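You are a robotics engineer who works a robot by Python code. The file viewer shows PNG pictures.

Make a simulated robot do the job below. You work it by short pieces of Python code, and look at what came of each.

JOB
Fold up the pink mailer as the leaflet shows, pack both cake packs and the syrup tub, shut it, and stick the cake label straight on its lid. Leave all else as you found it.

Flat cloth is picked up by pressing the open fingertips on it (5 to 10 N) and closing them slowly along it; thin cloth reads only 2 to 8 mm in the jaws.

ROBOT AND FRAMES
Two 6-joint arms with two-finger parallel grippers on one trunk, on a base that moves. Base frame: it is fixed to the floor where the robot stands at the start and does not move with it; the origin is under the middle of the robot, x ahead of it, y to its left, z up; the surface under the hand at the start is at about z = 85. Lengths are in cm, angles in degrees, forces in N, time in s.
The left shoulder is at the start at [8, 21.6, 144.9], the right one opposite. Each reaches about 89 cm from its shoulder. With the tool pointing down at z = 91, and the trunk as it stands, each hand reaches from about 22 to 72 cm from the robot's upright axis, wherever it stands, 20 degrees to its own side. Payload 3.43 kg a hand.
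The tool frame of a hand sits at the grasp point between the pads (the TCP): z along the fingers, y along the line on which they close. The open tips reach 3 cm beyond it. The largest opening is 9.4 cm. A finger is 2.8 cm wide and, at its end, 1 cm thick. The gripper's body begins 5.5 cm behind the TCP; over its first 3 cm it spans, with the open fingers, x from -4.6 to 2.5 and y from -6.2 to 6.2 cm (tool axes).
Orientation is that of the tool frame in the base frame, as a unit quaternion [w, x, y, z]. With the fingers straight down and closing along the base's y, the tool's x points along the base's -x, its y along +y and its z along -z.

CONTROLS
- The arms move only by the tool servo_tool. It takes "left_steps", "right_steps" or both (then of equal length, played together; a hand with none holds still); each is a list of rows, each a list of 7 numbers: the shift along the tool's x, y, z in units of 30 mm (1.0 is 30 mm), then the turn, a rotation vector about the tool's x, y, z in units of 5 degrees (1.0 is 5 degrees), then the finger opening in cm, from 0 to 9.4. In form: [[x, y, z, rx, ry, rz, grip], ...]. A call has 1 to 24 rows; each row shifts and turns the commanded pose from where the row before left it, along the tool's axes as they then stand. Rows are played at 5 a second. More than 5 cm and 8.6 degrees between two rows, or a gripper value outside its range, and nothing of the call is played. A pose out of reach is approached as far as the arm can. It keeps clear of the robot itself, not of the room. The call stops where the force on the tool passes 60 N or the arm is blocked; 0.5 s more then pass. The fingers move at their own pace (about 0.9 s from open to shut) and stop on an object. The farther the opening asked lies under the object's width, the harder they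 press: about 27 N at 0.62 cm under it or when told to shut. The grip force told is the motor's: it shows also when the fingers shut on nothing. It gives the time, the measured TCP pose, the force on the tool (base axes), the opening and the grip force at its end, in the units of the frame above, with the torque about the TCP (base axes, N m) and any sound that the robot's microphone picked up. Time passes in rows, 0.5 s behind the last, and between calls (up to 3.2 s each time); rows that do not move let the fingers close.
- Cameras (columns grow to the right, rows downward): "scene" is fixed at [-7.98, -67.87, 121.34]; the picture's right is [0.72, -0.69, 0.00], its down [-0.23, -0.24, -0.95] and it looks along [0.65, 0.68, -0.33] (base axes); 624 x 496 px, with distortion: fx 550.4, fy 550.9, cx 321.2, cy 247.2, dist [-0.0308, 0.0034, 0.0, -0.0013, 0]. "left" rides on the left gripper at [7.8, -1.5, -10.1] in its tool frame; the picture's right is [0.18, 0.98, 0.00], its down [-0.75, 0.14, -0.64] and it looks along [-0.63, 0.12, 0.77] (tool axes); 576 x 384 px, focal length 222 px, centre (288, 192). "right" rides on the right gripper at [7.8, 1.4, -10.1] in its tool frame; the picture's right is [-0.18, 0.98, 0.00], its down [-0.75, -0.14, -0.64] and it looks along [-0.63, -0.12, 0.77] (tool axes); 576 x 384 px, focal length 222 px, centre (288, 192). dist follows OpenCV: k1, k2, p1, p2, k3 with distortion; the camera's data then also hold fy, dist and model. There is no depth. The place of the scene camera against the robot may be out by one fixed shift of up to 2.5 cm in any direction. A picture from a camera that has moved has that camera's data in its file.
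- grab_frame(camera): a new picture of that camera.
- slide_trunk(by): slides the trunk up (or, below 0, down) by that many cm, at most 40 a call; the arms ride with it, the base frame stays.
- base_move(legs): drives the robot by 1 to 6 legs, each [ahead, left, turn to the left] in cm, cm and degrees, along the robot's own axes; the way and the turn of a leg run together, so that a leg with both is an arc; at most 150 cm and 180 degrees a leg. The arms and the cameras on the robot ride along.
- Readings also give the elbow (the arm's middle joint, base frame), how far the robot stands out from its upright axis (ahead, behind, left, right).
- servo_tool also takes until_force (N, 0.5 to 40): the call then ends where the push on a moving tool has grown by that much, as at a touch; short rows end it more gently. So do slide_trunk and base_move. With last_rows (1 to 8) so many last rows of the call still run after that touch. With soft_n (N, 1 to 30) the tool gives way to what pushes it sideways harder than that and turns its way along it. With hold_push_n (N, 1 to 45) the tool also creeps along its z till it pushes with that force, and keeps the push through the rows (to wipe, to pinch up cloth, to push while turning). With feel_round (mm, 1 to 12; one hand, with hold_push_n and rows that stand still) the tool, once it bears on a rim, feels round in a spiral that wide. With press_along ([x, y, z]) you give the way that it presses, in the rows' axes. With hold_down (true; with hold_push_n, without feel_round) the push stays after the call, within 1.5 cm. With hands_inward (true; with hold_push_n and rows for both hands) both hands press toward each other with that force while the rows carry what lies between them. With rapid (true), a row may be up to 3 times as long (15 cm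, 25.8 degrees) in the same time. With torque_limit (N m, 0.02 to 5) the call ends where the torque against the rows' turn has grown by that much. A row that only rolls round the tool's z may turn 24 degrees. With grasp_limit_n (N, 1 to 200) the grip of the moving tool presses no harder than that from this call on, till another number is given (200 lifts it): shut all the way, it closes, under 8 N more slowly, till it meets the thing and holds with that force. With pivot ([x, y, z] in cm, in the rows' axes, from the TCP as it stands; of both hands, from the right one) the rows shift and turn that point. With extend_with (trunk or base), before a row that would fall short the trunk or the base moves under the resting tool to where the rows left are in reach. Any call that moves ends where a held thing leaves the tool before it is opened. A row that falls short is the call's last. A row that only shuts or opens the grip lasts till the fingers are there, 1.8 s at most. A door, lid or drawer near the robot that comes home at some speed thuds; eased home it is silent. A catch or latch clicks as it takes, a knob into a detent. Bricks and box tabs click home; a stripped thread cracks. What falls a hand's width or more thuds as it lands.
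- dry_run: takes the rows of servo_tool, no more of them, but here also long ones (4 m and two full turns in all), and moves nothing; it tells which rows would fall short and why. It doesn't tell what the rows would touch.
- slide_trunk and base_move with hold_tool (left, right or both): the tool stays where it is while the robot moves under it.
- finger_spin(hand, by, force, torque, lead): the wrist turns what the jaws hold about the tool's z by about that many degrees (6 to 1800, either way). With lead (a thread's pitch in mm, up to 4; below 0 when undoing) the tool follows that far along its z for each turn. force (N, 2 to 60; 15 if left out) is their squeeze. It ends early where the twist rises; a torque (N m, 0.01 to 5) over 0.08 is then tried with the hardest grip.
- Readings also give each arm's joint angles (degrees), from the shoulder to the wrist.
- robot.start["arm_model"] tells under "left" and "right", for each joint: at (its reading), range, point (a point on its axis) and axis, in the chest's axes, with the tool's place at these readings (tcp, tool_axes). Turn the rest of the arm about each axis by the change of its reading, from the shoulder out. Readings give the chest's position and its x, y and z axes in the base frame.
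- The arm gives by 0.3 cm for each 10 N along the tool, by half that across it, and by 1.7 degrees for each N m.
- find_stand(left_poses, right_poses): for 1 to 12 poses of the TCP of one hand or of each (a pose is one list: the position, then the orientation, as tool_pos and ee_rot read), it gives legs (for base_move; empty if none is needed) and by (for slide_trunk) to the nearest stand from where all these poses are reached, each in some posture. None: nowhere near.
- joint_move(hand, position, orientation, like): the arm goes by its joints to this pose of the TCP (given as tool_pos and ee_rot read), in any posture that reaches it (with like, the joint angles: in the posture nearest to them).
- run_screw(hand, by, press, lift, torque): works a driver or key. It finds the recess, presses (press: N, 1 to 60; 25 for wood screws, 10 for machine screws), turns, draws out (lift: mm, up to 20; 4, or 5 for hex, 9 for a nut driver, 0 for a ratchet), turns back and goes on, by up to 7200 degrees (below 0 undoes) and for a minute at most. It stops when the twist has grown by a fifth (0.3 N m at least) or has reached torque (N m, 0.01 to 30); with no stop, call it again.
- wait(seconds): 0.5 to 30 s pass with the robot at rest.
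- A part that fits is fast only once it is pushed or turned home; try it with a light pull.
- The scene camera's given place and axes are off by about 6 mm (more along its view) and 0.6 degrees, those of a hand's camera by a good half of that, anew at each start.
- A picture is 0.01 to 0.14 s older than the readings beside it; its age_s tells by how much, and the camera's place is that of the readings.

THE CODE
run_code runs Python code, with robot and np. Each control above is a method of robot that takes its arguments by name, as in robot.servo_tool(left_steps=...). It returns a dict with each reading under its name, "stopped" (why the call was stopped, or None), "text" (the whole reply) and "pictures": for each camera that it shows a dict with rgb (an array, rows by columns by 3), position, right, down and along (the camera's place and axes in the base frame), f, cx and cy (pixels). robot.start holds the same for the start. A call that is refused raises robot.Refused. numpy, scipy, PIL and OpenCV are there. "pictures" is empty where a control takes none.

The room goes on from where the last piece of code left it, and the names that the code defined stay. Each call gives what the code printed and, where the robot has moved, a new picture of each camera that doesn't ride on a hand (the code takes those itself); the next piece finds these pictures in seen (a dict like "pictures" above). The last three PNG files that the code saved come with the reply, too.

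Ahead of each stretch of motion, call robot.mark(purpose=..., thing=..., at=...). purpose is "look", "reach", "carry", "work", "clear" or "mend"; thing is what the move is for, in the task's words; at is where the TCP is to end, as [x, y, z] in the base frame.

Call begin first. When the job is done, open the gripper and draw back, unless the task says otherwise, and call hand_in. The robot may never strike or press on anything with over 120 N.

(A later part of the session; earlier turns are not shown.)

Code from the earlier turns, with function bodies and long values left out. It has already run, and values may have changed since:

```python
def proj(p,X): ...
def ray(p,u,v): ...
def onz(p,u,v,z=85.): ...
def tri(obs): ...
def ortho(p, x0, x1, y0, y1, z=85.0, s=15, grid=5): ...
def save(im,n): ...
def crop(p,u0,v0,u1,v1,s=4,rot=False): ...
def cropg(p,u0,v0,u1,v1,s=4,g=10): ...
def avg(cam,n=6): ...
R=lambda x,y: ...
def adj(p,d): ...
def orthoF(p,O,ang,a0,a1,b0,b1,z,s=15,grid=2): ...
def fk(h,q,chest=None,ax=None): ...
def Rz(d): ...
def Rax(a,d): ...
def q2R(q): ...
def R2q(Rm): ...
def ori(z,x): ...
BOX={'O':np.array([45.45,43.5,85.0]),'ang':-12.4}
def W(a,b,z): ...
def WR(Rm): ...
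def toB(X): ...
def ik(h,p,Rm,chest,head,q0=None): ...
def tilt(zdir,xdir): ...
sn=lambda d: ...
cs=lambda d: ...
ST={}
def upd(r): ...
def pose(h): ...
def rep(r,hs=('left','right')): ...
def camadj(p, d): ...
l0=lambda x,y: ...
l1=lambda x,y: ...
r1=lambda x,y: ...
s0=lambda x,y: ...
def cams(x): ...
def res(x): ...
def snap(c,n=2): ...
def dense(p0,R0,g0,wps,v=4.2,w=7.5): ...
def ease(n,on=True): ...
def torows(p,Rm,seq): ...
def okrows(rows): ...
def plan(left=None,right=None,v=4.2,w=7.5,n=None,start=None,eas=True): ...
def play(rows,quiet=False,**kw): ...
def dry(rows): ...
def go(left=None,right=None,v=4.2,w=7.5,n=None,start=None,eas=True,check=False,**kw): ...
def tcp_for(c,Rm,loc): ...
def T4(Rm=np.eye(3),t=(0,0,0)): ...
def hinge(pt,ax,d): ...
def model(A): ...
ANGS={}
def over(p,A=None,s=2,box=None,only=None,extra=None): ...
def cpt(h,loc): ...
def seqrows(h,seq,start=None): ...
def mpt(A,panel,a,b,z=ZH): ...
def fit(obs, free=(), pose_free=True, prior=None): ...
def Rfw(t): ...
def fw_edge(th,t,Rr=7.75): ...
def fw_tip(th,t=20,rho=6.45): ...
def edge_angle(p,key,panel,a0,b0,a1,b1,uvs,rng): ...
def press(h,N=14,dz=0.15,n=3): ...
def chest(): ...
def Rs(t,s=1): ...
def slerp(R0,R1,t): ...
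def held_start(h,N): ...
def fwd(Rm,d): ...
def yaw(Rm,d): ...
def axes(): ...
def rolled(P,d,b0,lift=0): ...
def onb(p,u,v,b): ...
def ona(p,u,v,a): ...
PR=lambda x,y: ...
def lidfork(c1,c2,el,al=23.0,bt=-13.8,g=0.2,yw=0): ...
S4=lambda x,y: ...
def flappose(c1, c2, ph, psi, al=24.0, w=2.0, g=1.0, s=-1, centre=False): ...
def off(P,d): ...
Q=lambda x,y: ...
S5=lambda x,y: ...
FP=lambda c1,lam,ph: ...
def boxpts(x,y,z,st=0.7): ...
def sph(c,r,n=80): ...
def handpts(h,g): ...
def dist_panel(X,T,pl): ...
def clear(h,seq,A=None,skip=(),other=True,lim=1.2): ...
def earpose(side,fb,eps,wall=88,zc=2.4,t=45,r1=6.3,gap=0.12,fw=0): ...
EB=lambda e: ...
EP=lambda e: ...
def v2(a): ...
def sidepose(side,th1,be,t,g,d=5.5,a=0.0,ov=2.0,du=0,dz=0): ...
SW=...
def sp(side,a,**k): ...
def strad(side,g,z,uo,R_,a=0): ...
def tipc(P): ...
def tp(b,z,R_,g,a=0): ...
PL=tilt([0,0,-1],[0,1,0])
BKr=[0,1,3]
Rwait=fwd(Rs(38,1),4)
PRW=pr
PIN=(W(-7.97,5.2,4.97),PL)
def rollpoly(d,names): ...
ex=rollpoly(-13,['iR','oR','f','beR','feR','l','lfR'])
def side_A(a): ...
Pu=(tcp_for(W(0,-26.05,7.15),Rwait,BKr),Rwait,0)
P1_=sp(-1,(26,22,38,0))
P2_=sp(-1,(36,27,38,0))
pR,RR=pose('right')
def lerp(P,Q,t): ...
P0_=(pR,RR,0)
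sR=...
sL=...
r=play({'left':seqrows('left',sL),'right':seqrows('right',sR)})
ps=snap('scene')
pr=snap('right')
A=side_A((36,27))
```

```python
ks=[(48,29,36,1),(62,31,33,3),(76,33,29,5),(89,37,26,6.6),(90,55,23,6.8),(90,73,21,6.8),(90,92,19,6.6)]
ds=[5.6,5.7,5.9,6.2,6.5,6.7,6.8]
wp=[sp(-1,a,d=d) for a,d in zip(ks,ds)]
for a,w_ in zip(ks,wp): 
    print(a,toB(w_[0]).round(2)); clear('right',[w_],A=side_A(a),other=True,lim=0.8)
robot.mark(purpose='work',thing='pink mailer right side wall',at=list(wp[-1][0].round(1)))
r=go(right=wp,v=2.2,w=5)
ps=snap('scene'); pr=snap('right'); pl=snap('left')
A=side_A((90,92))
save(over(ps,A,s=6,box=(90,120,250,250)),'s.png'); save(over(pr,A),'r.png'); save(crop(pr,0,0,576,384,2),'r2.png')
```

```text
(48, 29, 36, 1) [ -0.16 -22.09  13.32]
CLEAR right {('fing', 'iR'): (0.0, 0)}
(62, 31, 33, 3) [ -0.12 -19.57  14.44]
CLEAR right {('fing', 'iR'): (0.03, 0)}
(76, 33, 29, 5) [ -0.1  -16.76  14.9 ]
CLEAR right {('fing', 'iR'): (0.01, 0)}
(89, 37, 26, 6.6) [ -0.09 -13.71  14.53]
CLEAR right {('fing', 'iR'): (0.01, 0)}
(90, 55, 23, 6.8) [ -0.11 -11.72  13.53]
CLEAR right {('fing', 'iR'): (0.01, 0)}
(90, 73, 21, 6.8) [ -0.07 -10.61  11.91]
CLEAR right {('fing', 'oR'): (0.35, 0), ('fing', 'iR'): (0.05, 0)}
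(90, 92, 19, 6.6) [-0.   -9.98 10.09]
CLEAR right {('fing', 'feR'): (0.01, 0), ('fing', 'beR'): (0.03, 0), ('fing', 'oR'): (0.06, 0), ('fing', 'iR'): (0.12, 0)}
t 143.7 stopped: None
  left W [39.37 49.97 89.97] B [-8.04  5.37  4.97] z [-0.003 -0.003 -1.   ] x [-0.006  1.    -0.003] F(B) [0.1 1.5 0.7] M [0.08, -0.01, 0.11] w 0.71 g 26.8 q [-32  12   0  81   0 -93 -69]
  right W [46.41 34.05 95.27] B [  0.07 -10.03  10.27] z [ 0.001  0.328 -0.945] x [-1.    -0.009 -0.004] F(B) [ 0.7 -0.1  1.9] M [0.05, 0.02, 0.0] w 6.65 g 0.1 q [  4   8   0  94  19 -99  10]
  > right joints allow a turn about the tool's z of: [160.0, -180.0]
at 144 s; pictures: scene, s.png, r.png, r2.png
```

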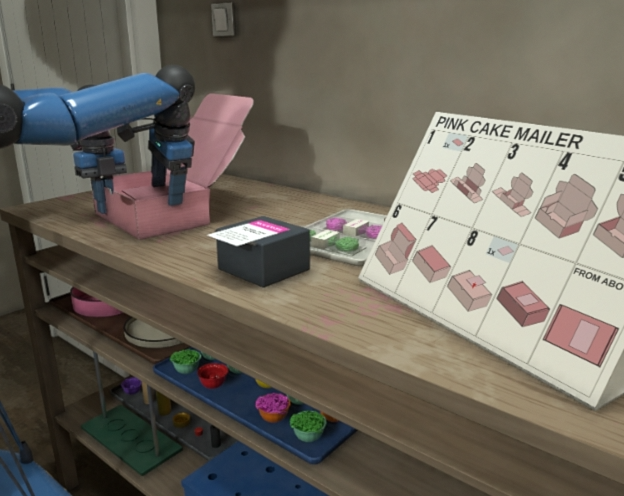

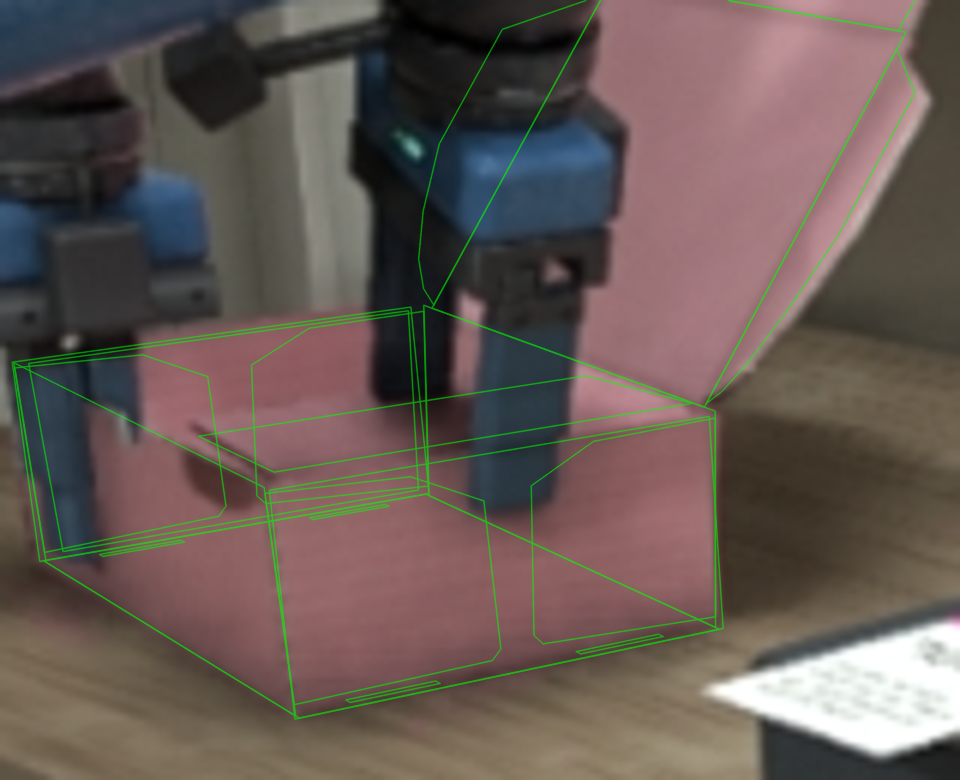

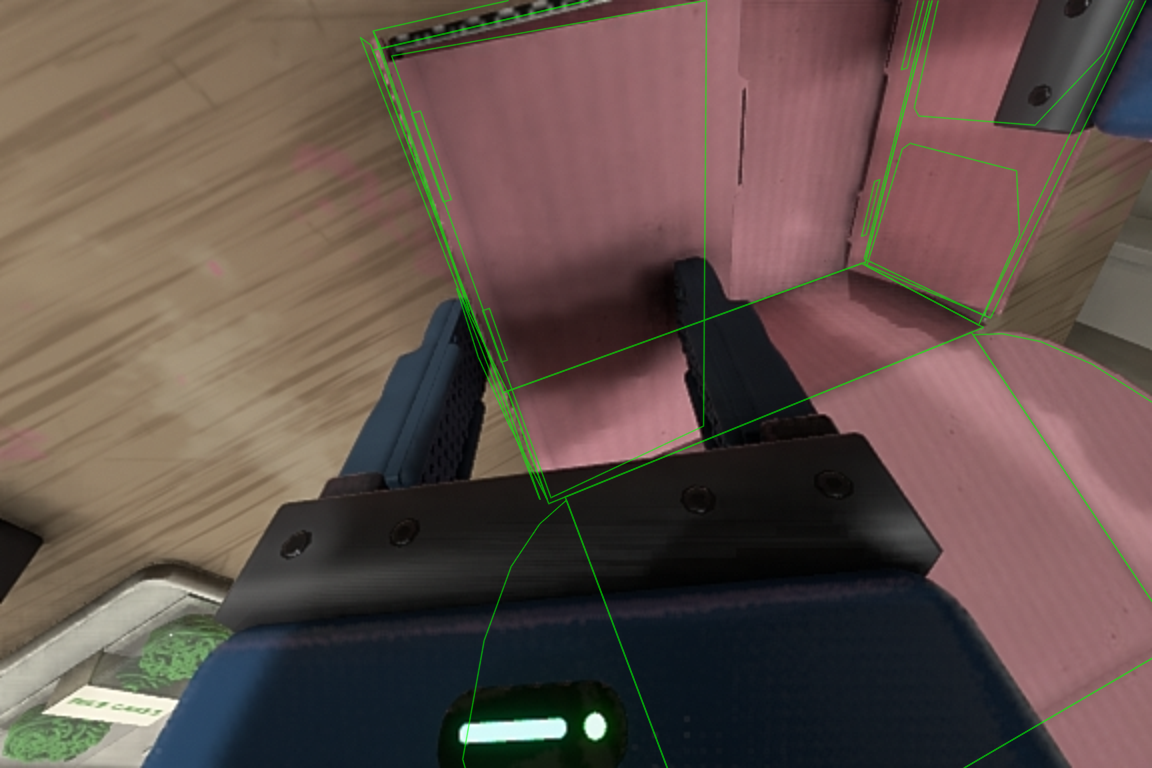

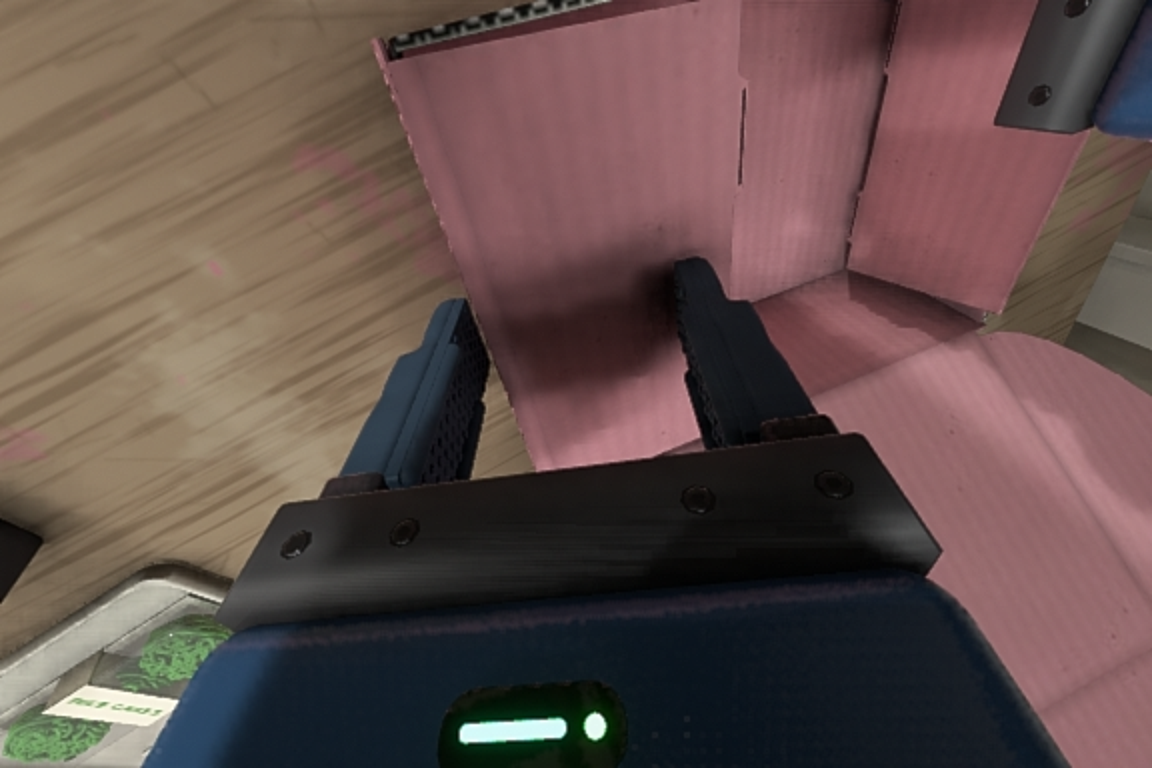

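```python
pr=snap('right',6); pl=snap('left',4)
save(over(pr,A,s=6,box=(400,0,570,175),only=['iL','slotL1','slotL-1','base','oL']),'a.png'); save(crop(pr,400,0,570,175,6),'b.png'); save(over(pl,A,s=3,box=(250,0,576,250)),'c.png')
for uv in [(448,0),(443,36),(430,92),(425,122),(424,134)]: print(toB(onz(pr,*uv,85.22)).round(2))
print(toB(pr['position']))
```

```text
[-5.51 10.12  0.22]
[-2.74 10.47  0.22]
[ 2.51 10.39  0.22]
[ 6.14 10.64  0.22]
[ 7.84 10.93  0.22]
[ -7.66399584 -11.98648695  20.33944444]
at 144 s; pictures: a.png, b.png, c.png
```

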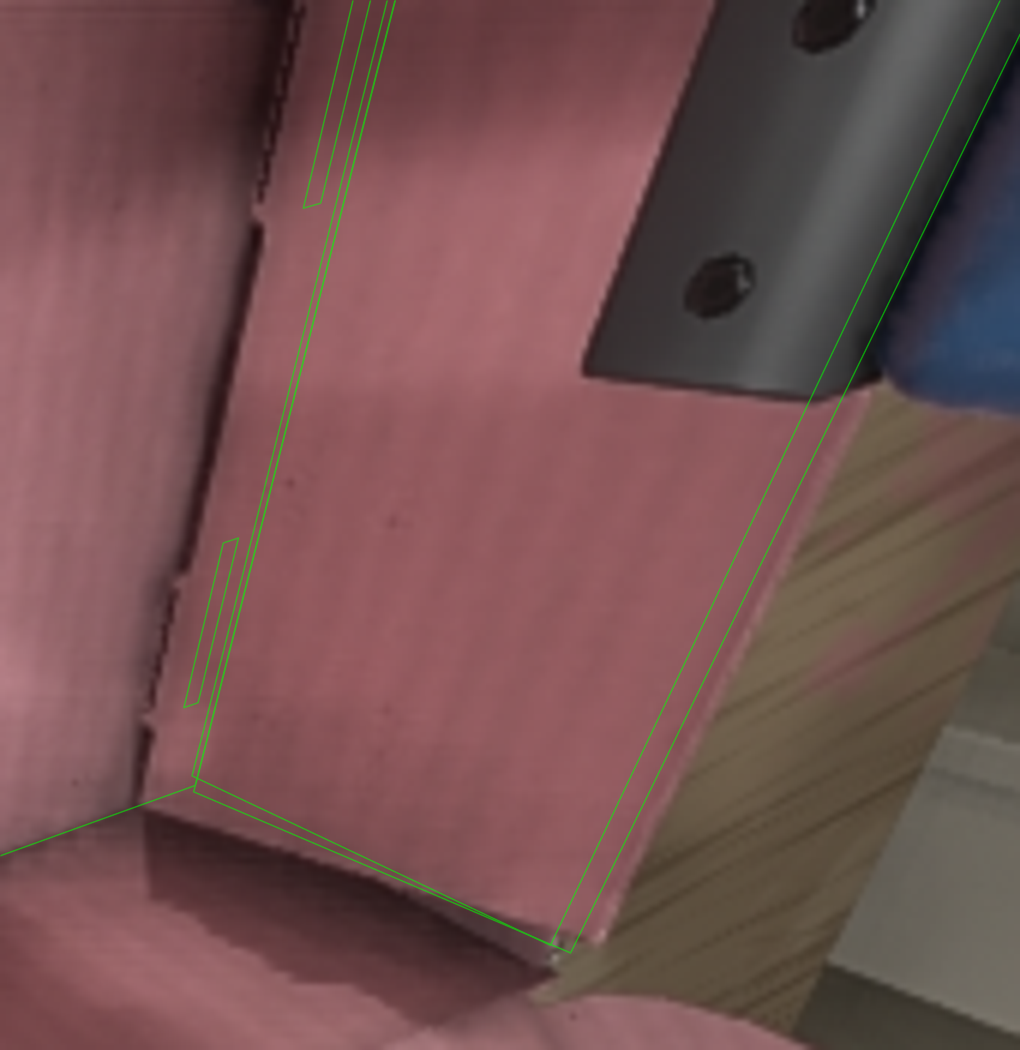

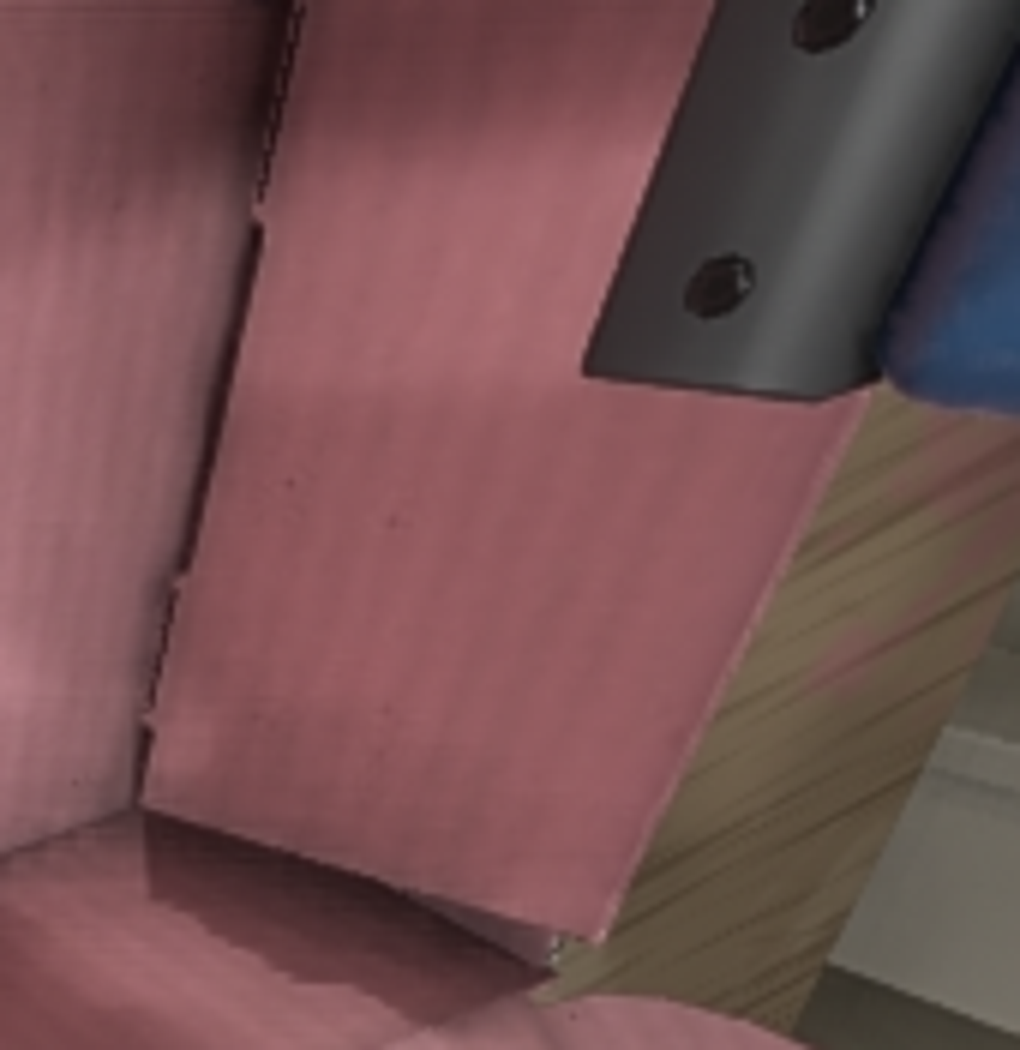

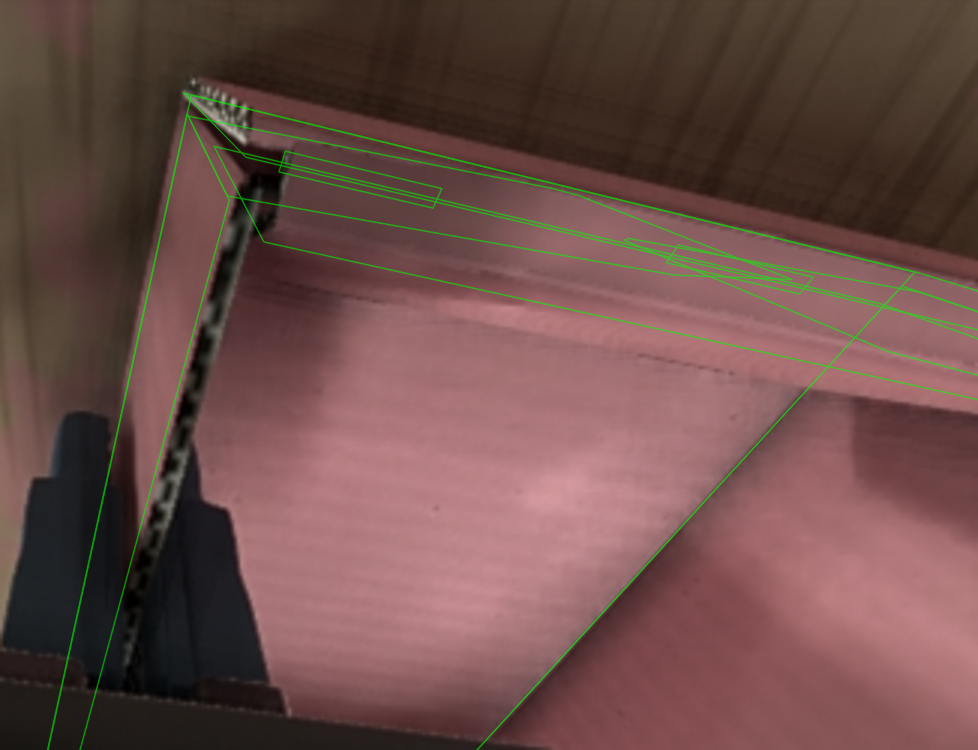

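```python
print(list(ST.keys())); print(r['text'])
save(cropg(pr,330,0,400,160,7),'a.png')
save(orthoF(PRW,BOX['O'],BOX['ang'],-9,9,-30,-10,85.22,s=50,grid=1),'b.png')
save(crop(ps,105,170,225,245,9),'c.png')
```

```text
['stopped', 'time', 'left_tool_pos', 'left_ee_rot', 'left_ft_force', 'left_moment', 'left_width', 'left_gripper_force', 'left_joint angles', 'left_elbow', 'right_tool_pos', 'right_ee_rot', 'right_ft_force', 'right_moment', 'right_width', 'right_gripper_force', 'right_joint angles', 'right_elbow', 'trunk travel left (down, up)', 'robot x, y, heading', 'stands out', 'chest position', 'chest axes', 'arm_model', "left joints allow a turn about the tool's z of", "right joints allow a turn about the tool's z of", 'left_mean force', 'left_still pressing with', 'right_mean force', 'stopped in row 5 (right hand)', 'stopped in row 7 (right hand)', 'right_still pressing with', 'stopped in row 6 (left hand)']
time: 143.7
left_tool_pos: [39.37, 49.97, 89.97]
left_ee_rot: [0.0, 0.729, 0.685, -0.002]
left_ft_force: [0.2, 1.5, 0.7]
left_moment: [0.08, -0.01, 0.11]
left_width: 0.71
left_gripper_force: 26.8
left_joint angles: [-32.0, 12.5, 0.0, 80.6, 0.2, -93.3, -68.6]
left_elbow: [10.44, 63.3, 112.64]
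right_tool_pos: [46.41, 34.05, 95.27]
right_ee_rot: [0.007, 0.029, 0.986, 0.166]
right_ft_force: [0.7, -0.1, 1.9]
right_moment: [0.05, 0.02, 0.0]
right_width: 6.65
right_gripper_force: 0.1
right_joint angles: [4.5, 8.1, 0.0, 93.7, 19.3, -99.1, 9.5]
right_elbow: [14.15, 26.08, 111.47]
right joints allow a turn about the tool's z of: [160.0, -180.0]
trunk travel left (down, up): [-80.2, 3.8]
robot x, y, heading: [-5.07, 46.27, 6.9]
stands out: [54.2, 34.9, 35.2, 33.7]
chest position: [-5.06, 45.95, 147.02]
chest axes: [[0.9925, 0.122, 0.0001], [-0.122, 0.9925, -0.0001], [-0.0001, 0.0, 1.0]]
at 144 s; pictures: a.png, b.png, c.png
```

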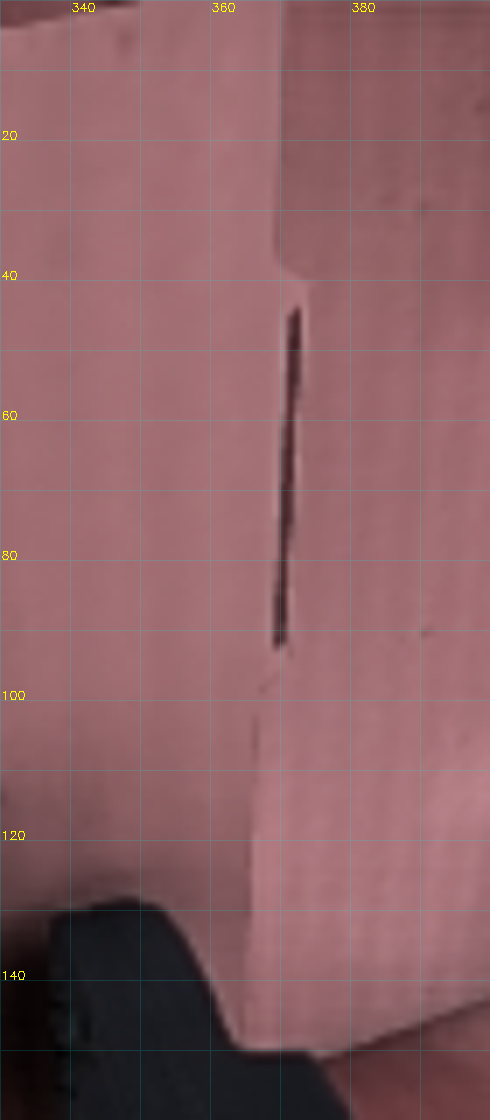

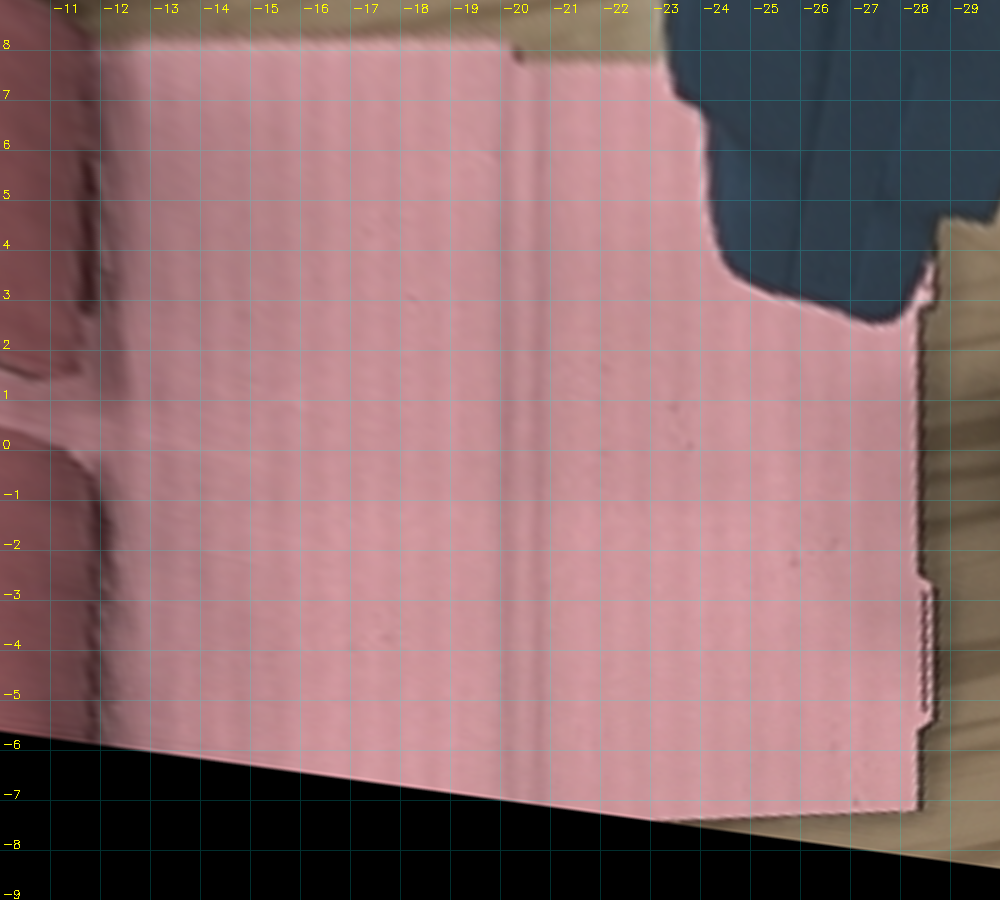

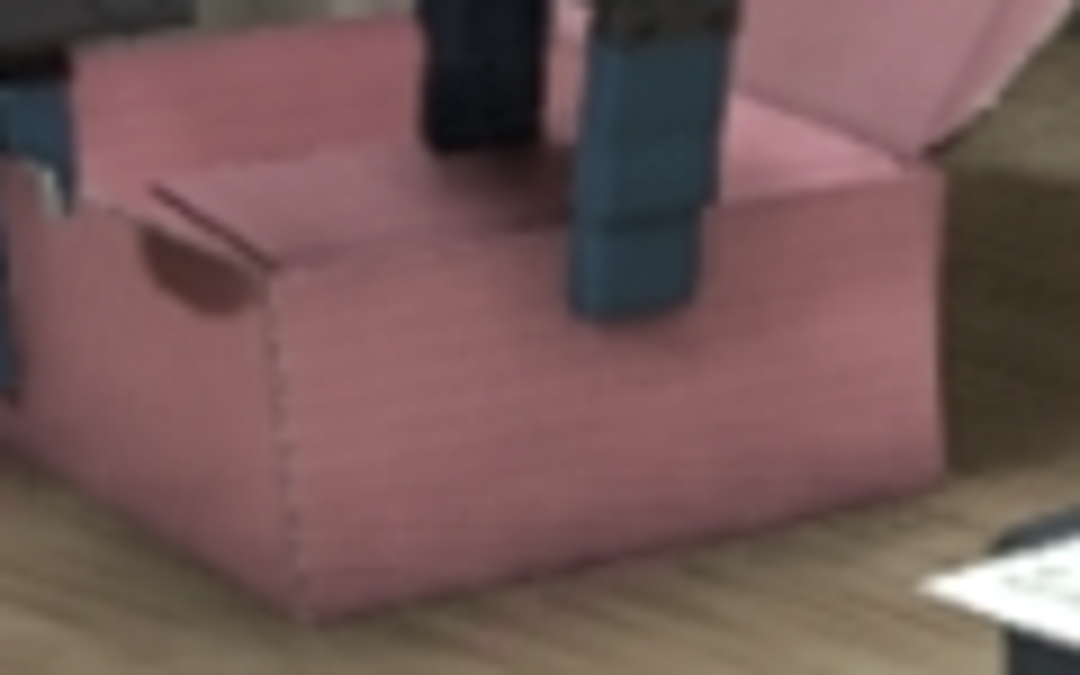

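```python
p,Rm=pose('left'); w=ST['left_width']
ex=[np.array([p+Rm@np.array([x,s*w/2,z]) for x,z in [(1.2,3),(-1.2,3),(-1.4,-3),(1.4,-3)]]) for s in (1,-1)]
save(np.hstack([crop(pl,250,110,340,250,6),over(pl,A,s=6,box=(250,110,340,250),only=['f'],extra=ex)]),'a.png')
p,Rm=pose('right'); w=ST['right_width']
print('inner finger corners',cpt('right',[0,w/2,3]).round(2),cpt('right',[0,w/2+0.6,2.6]).round(2),'outer',cpt('right',[0,-w/2,3]).round(2))
# front free corner of the inner wall in the scene picture; edge in the right picture
c0=ona(ps,105+153/9,170+187/9,-7.25); print('scene corner',c0.round(2)); print('scene spine',ona(ps,105+272/9,170+262/9,-7.65).round(2),'wall top',ona(ps,105+272/9,170+280/9,-8.05).round(2),'foot',ona(ps,105+308/9,170+620/9,-8.05).round(2))
for z in (8.2,8.5,8.8,9.1): print(z,[toB(onz(pr,*uv,85+z)).round(2) for uv in [(370,5),(369,37),(367,100),(365,140)]])
save(cropg(pr,170,0,260,70,12),'b.png')
```

```text
inner finger corners [ 0.04 -5.9   8.52] [ 0.04 -5.47  9.1 ] outer [  0.11 -12.19   6.35]
scene corner [-7.25 -3.77  8.42]
scene spine [ -7.65 -11.64   8.27] wall top [ -8.05 -12.58   8.13] foot [ -8.05 -12.46   0.34]
8.2 [array([-6.97, -3.52,  8.2 ]), array([-5.65, -3.49,  8.2 ]), array([-2.35, -3.43,  8.2 ]), array([ 0.42, -3.43,  8.2 ])]
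8.5 [array([-6.99, -3.72,  8.5 ]), array([-5.7, -3.7,  8.5]), array([-2.48, -3.64,  8.5 ]), array([ 0.22, -3.64,  8.5 ])]
8.8 [array([-7.01, -3.93,  8.8 ]), array([-5.75, -3.91,  8.8 ]), array([-2.61, -3.85,  8.8 ]), array([ 0.02, -3.85,  8.8 ])]
9.1 [array([-7.03, -4.14,  9.1 ]), array([-5.8 , -4.12,  9.1 ]), array([-2.75, -4.06,  9.1 ]), array([-0.18, -4.07,  9.1 ])]
at 144 s; pictures: a.png, b.png
```

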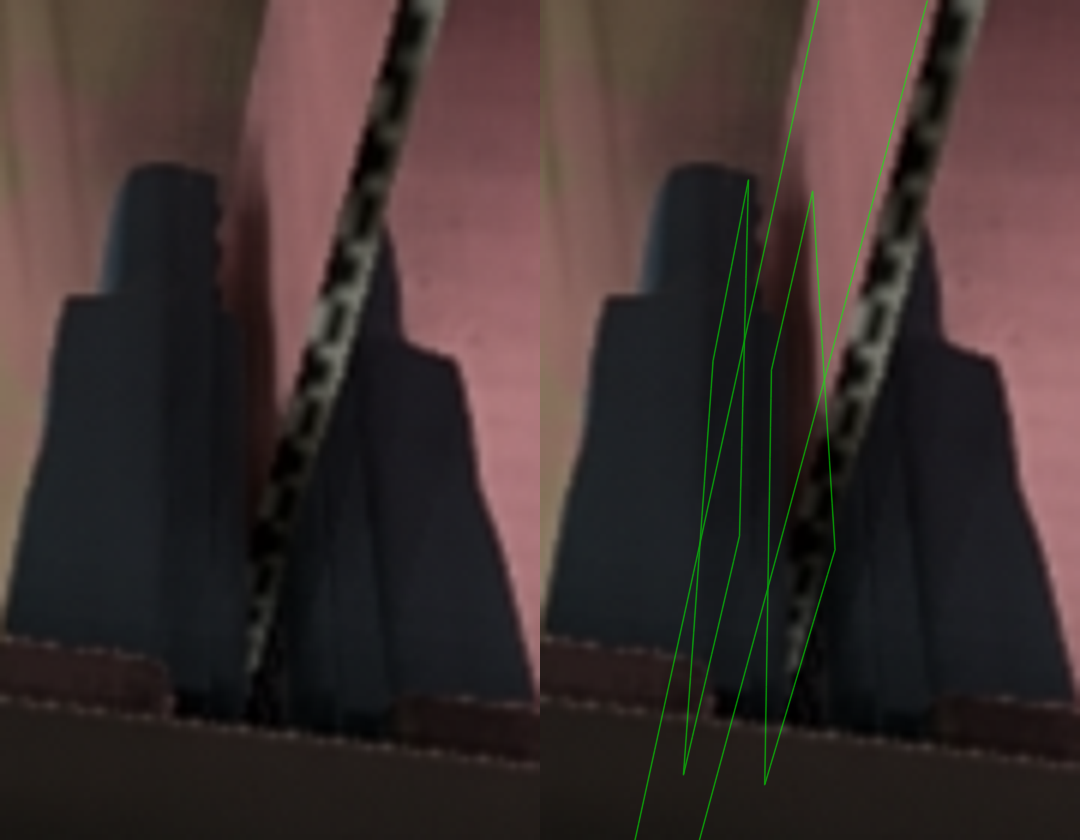

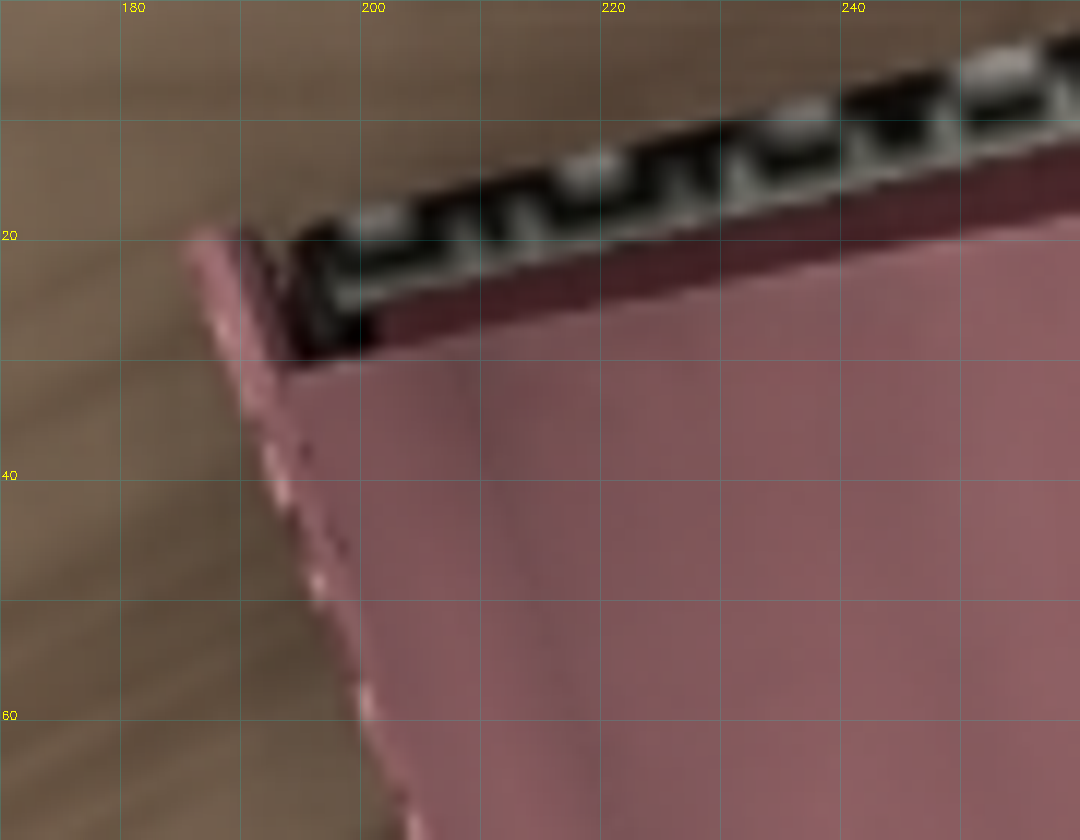

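```python
print('R cam: front wall right end',toB(onz(pr,194.5,22,85+8.0)).round(2),' outer wall top corner',toB(onz(pr,187.5,20,85+7.9)).round(2),'spine corner',toB(onz(pr,194,31,85+8.1)).round(2),'crease2',toB(onz(pr,208,29,85+8.3)).round(2), 'outer top a=0',toB(onz(pr,240,170,85+7.95)).round(2))
print('front wall top',[toB(onz(pr,*uv,85+8.0)).round(2) for uv in [(220,17),(260,8),(298,0)]])
print('L cam: front wall left end',toB(onz(pl,250+250/3,178/3,85+8.0)).round(2),'foot',toB(onz(pl,250+195/3,78/3,85.05)).round(2),toB(onz(pl,250+900/3,238/3,85.05)).round(2))
print('L cam: back crease',[toB(onz(pl,250+u/3,v/3,85.22)).round(2) for u,v in [(805,390),(640,565),(490,740)]])
print('L cam: left foot',[toB(onz(pl,250+u/3,v/3,85.3)).round(2) for u,v in [(270,282),(365,301),(640,354),(735,374)]])
print('R cam: back crease',[toB(onz(pr,u/2,v/2,85.22)).round(2) for u,v in [(755,300),(845,271)]])
save(cropg(pl,300,10,480,150,6),'a.png')
```

```text
R cam: front wall right end [ -7.84 -11.84   8.  ]  outer wall top corner [ -7.95 -12.08   7.9 ] spine corner [ -7.56 -11.99   8.1 ] crease2 [ -7.52 -11.41   8.3 ] outer top a=0 [ -0.39 -12.28   7.95]
front wall top [array([ -7.81, -10.75,   8.  ]), array([-7.8 , -8.95,  8.  ]), array([-7.78, -7.15,  8.  ])]
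L cam: front wall left end [-7.96 12.27  8.  ] foot [-7.88 12.6   0.05] [ 7.07 12.83  0.05]
L cam: back crease [array([7.76, 9.67, 0.22]), array([7.62, 4.23, 0.22]), array([ 7.95, -4.14,  0.22])]
L cam: left foot [array([-5.41,  9.56,  0.3 ]), array([-3.27,  9.58,  0.3 ]), array([3.31, 9.7 , 0.3 ]), array([5.77, 9.71, 0.3 ])]
R cam: back crease [array([7.73, 4.05, 0.22]), array([ 7.99, 10.73,  0.22])]
at 144 s; pictures: a.png
```

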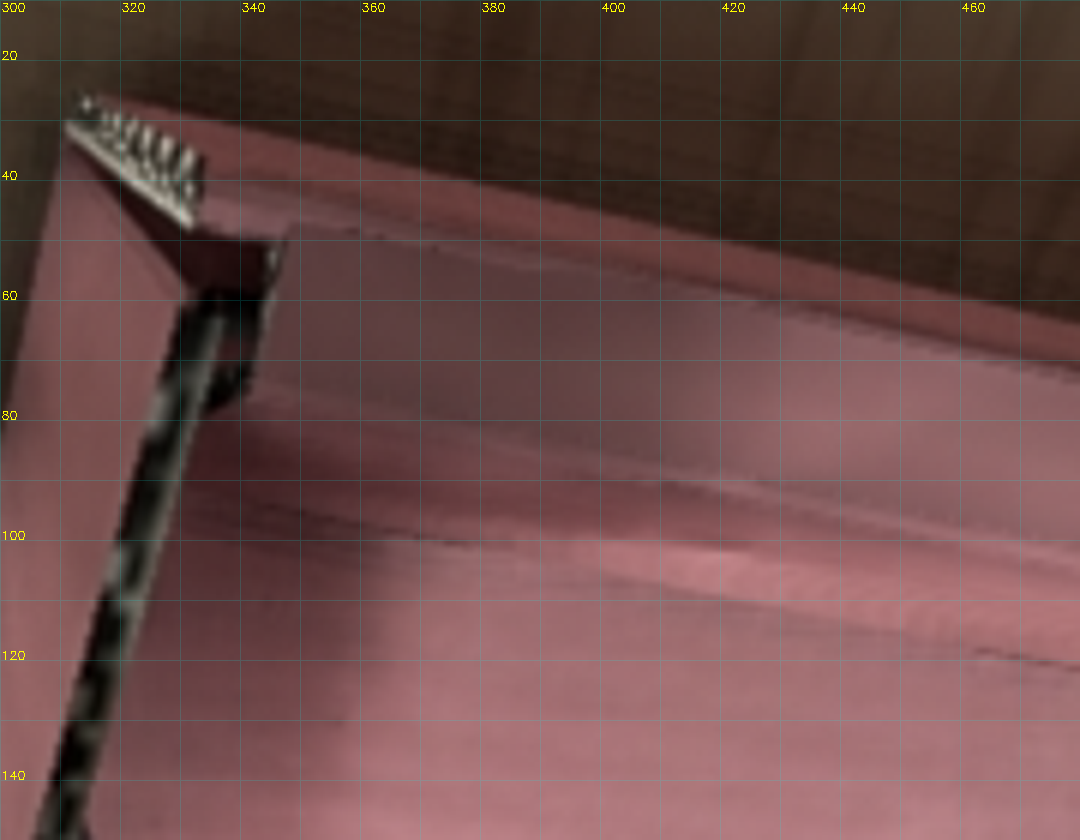

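```python
BOX['O']=W(0,0.22,0)
def rollpose(side,be,b1,d,t,bo=12.55,g=None,a=0):
    u=12.35-0.65*sn(b1)-d*sn(be)+0.11*cs(be); z=7.87+0.65*cs(b1)+d*cs(be)+0.11*sn(be)
    gg=(bo-u)/cs(t); g=gg if g is None else g
    R_=Rs(t,-side); zo=z-gg*sn(t)
    return (tcp_for(W(a,side*bo,zo),R_,[0,side*g/2,3]),R_,g)
K=[(92,78,6.2,14.5,7.5),(98,82,6.7,9,7.5),(106,86,6.9,4,7.5),(115,88,6.9,1,None)]+[(b,90,6.9,0,None) for b in (124,132,139,145,151,156,161)]
sq=[rollpose(-1,b,b1,d,t,g=g) for b,b1,d,t,g in K]
for k,s_ in zip(K,sq): print(k,toB(s_[0]).round(2),round(s_[2],2),toB(s_[0]+s_[1]@np.array([0,s_[2]/2,3])).round(2))
gl=[s_[2] for s_ in sq]; gl=gl[:2]+gl[3:]+[gl[-1]]
sq2=[(s_[0],s_[1],round(g,2)) for s_,g in zip(sq,gl)]
print(gl, toB(pose('right')[0]))
robot.mark(purpose='work',thing='pink mailer right inner wall',at=list(sq[-1][0].round(1)))
r=play({'right':seqrows('right',sq2)})
ps=snap('scene'); pr=snap('right',4)
A=side_A((90,161))
save(crop(ps,105,170,225,245,9),'s.png'); save(over(pr,A),'r.png'); save(cropg(pr,220,0,400,160,6),'r2.png')
```

```text
(92, 78, 6.2, 14.5, 7.5) [-0.   -9.67  9.92] 7.5 [-0.   -5.29  7.96]
(98, 82, 6.7, 9, 7.5) [-0.   -9.32  9.5 ] 7.5 [-0.   -5.14  7.12]
(106, 86, 6.9, 4, 7.5) [ 0.   -9.02  8.85] 7.5 [ 0.   -5.07  6.12]
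(115, 88, 6.9, 1, None) [-0.   -9.03  8.01] 7.15 [ 0.   -5.4   5.08]
(124, 90, 6.9, 0, None) [-0.   -9.23  7.1 ] 6.63 [-0.   -5.92  4.1 ]
(132, 90, 6.9, 0, None) [-0.   -9.52  6.33] 6.05 [-0.   -6.5   3.33]
(139, 90, 6.9, 0, None) [-0.   -9.82  5.73] 5.46 [-0.   -7.09  2.73]
(145, 90, 6.9, 0, None) [ -0.   -10.1    5.28] 4.9 [-0.   -7.65  2.28]
(151, 90, 6.9, 0, None) [ -0.   -10.4    4.89] 4.29 [-0.   -8.26  1.89]
(156, 90, 6.9, 0, None) [ -0.   -10.67   4.61] 3.76 [-0.   -8.79  1.61]
(161, 90, 6.9, 0, None) [ -0.   -10.95   4.38] 3.2 [-0.   -9.35  1.38]
[7.5, 7.5, np.float64(7.150704863892763), np.float64(6.631870470011572), np.float64(6.051303662493496), np.float64(5.4598253538590065), np.float64(4.897784135694008), np.float64(4.29139454748506), np.float64(3.75697283756371), np.float64(3.2004273090703066), np.float64(3.2004273090703066)] [  0.07370069 -10.24798573  10.27      ]
t 145.8 stopped: stopped in row 9 (right hand): the force on the tool passed its limit at 61 N (the readings are from after the stop); the commanded pose is now the measured one
  left W [39.63 50.16 90.06] B [-7.79  5.36  5.06] z [ 0.01  -0.007 -1.   ] x [-0.015  1.    -0.007] F(B) [2.4 3.3 2.8] M [-0.06, 0.0, 0.13] w 0.74 g 27.1 q [-32  12   0  81   0 -93 -68]
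  right W [47.02 34.36 93.2 ] B [ 0.66 -9.9   8.2 ] z [ 0.009 -0.036 -0.999] x [-1.     0.005 -0.009] F(B) [ 1.3 -4.1  8.9] M [-0.09, 0.14, 0.14] w 4.44 g 3.3 q [  -6   11    0   88   -2 -100   17]
  > right joints allow a turn about the tool's z of: [150.0, -180.0]
  > stops so far: 1, the hardest at 61 N
  > stopped in row 9 (right hand): the force on the tool passed its limit at 61 N (the readings are from after the stop); the commanded pose is now the measured one
at 146 s; hardest force stop 61 N; pictures: scene, s.png, r.png, r2.png
```

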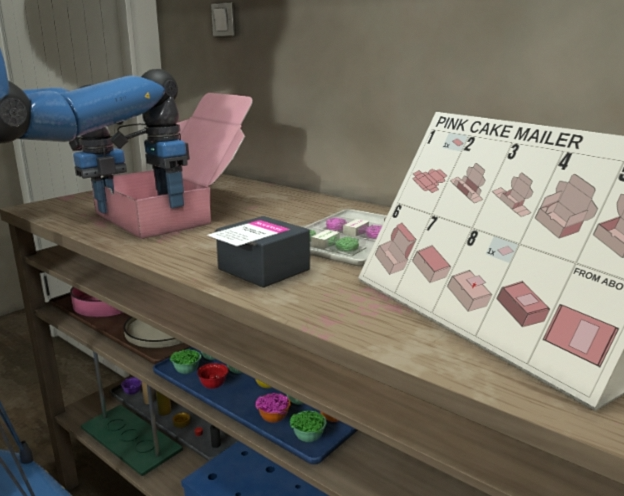

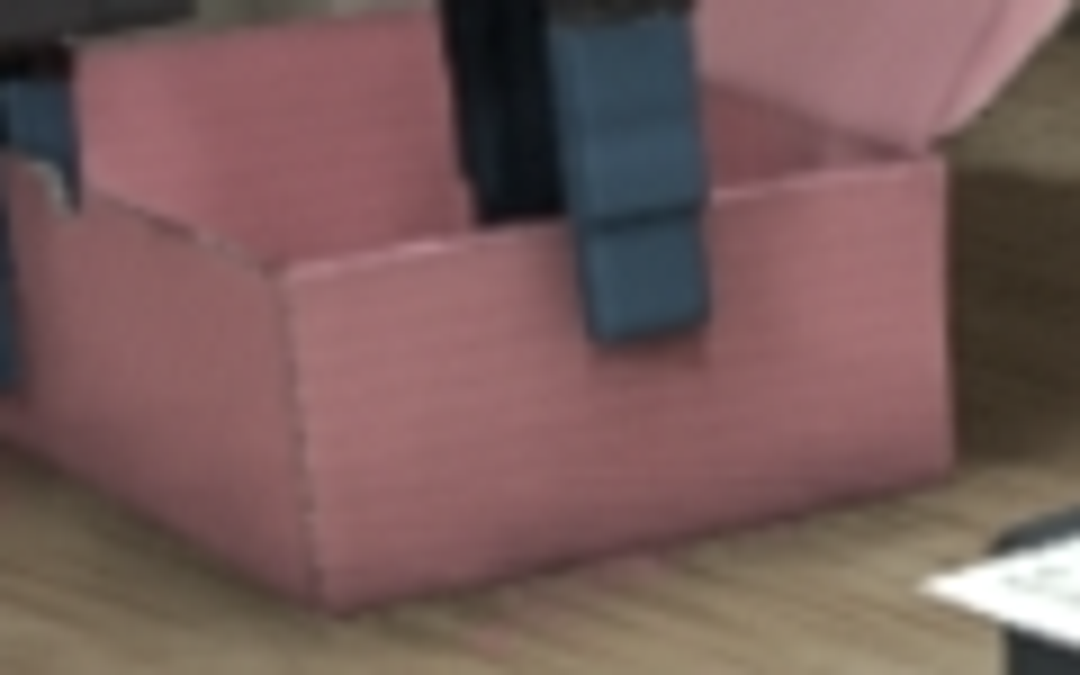

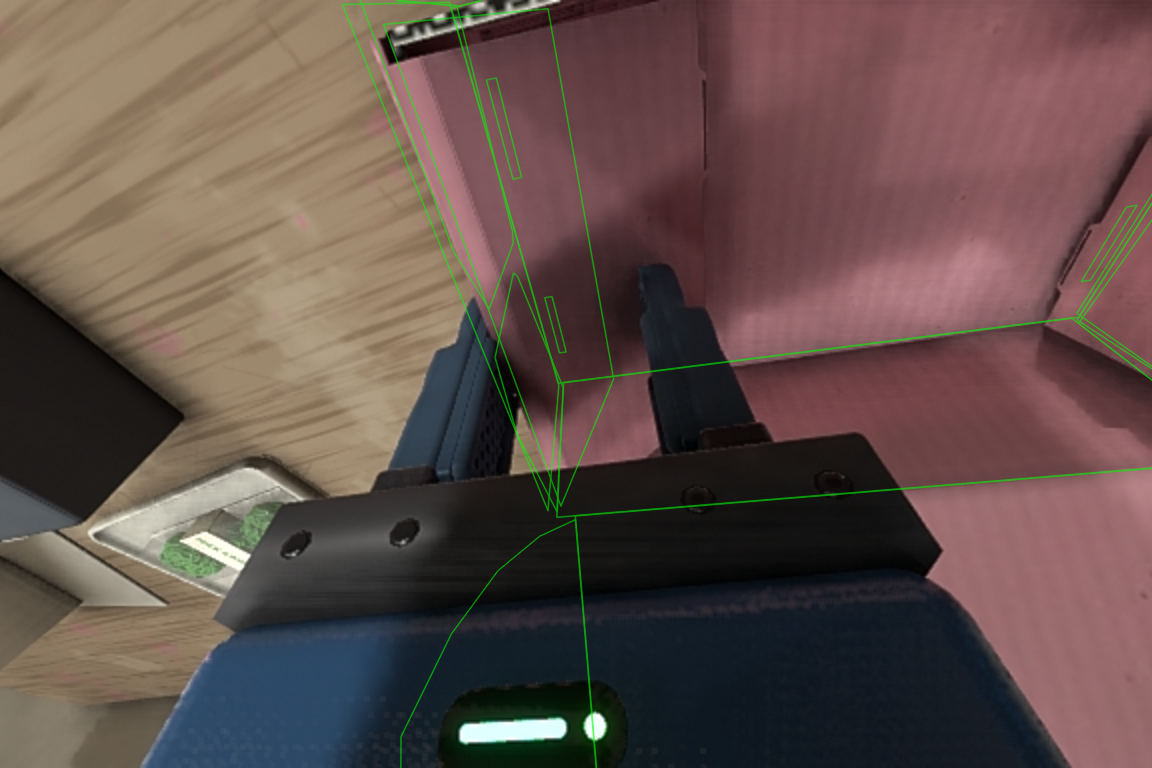

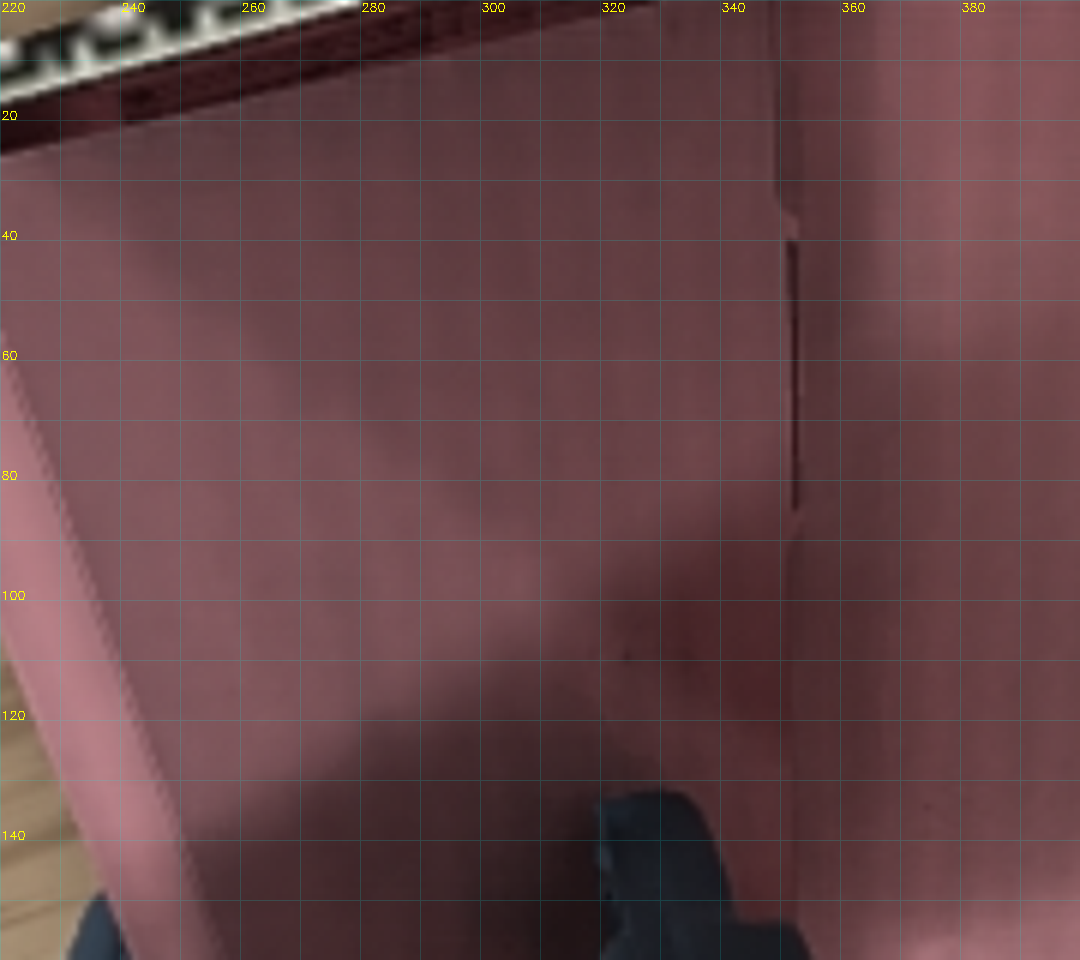

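```python
pr=snap('right',8); pl=snap('left',6)
def enh(im,g=0.5): return (255*(im/255.)**g).astype(np.uint8)
def padlines(h):
    p,Rm=pose(h); w=ST[h+'_width']
    return [np.array([p+Rm@np.array([x,s*w/2,z]) for x,z in [(1.2,3),(-1.2,3),(-1.4,-4),(1.4,-4)]]) for s in (1,-1)]
pe=dict(pr); pe['rgb']=enh(pr['rgb'])
save(np.vstack([crop(pe,190,125,390,245,5),over(pe,A,s=5,box=(190,125,390,245),only=['x'],extra=padlines('right'))]),'a.png')
pe=dict(pl); pe['rgb']=enh(pl['rgb'])
save(np.hstack([crop(pe,250,120,340,240,7),over(pe,A,s=7,box=(250,120,340,240),only=['x'],extra=padlines('left'))]),'b.png')
save(enh(crop(ps,145,150,200,220,14),0.7),'c.png')
```

```text
at 146 s; pictures: a.png, b.png, c.png
```

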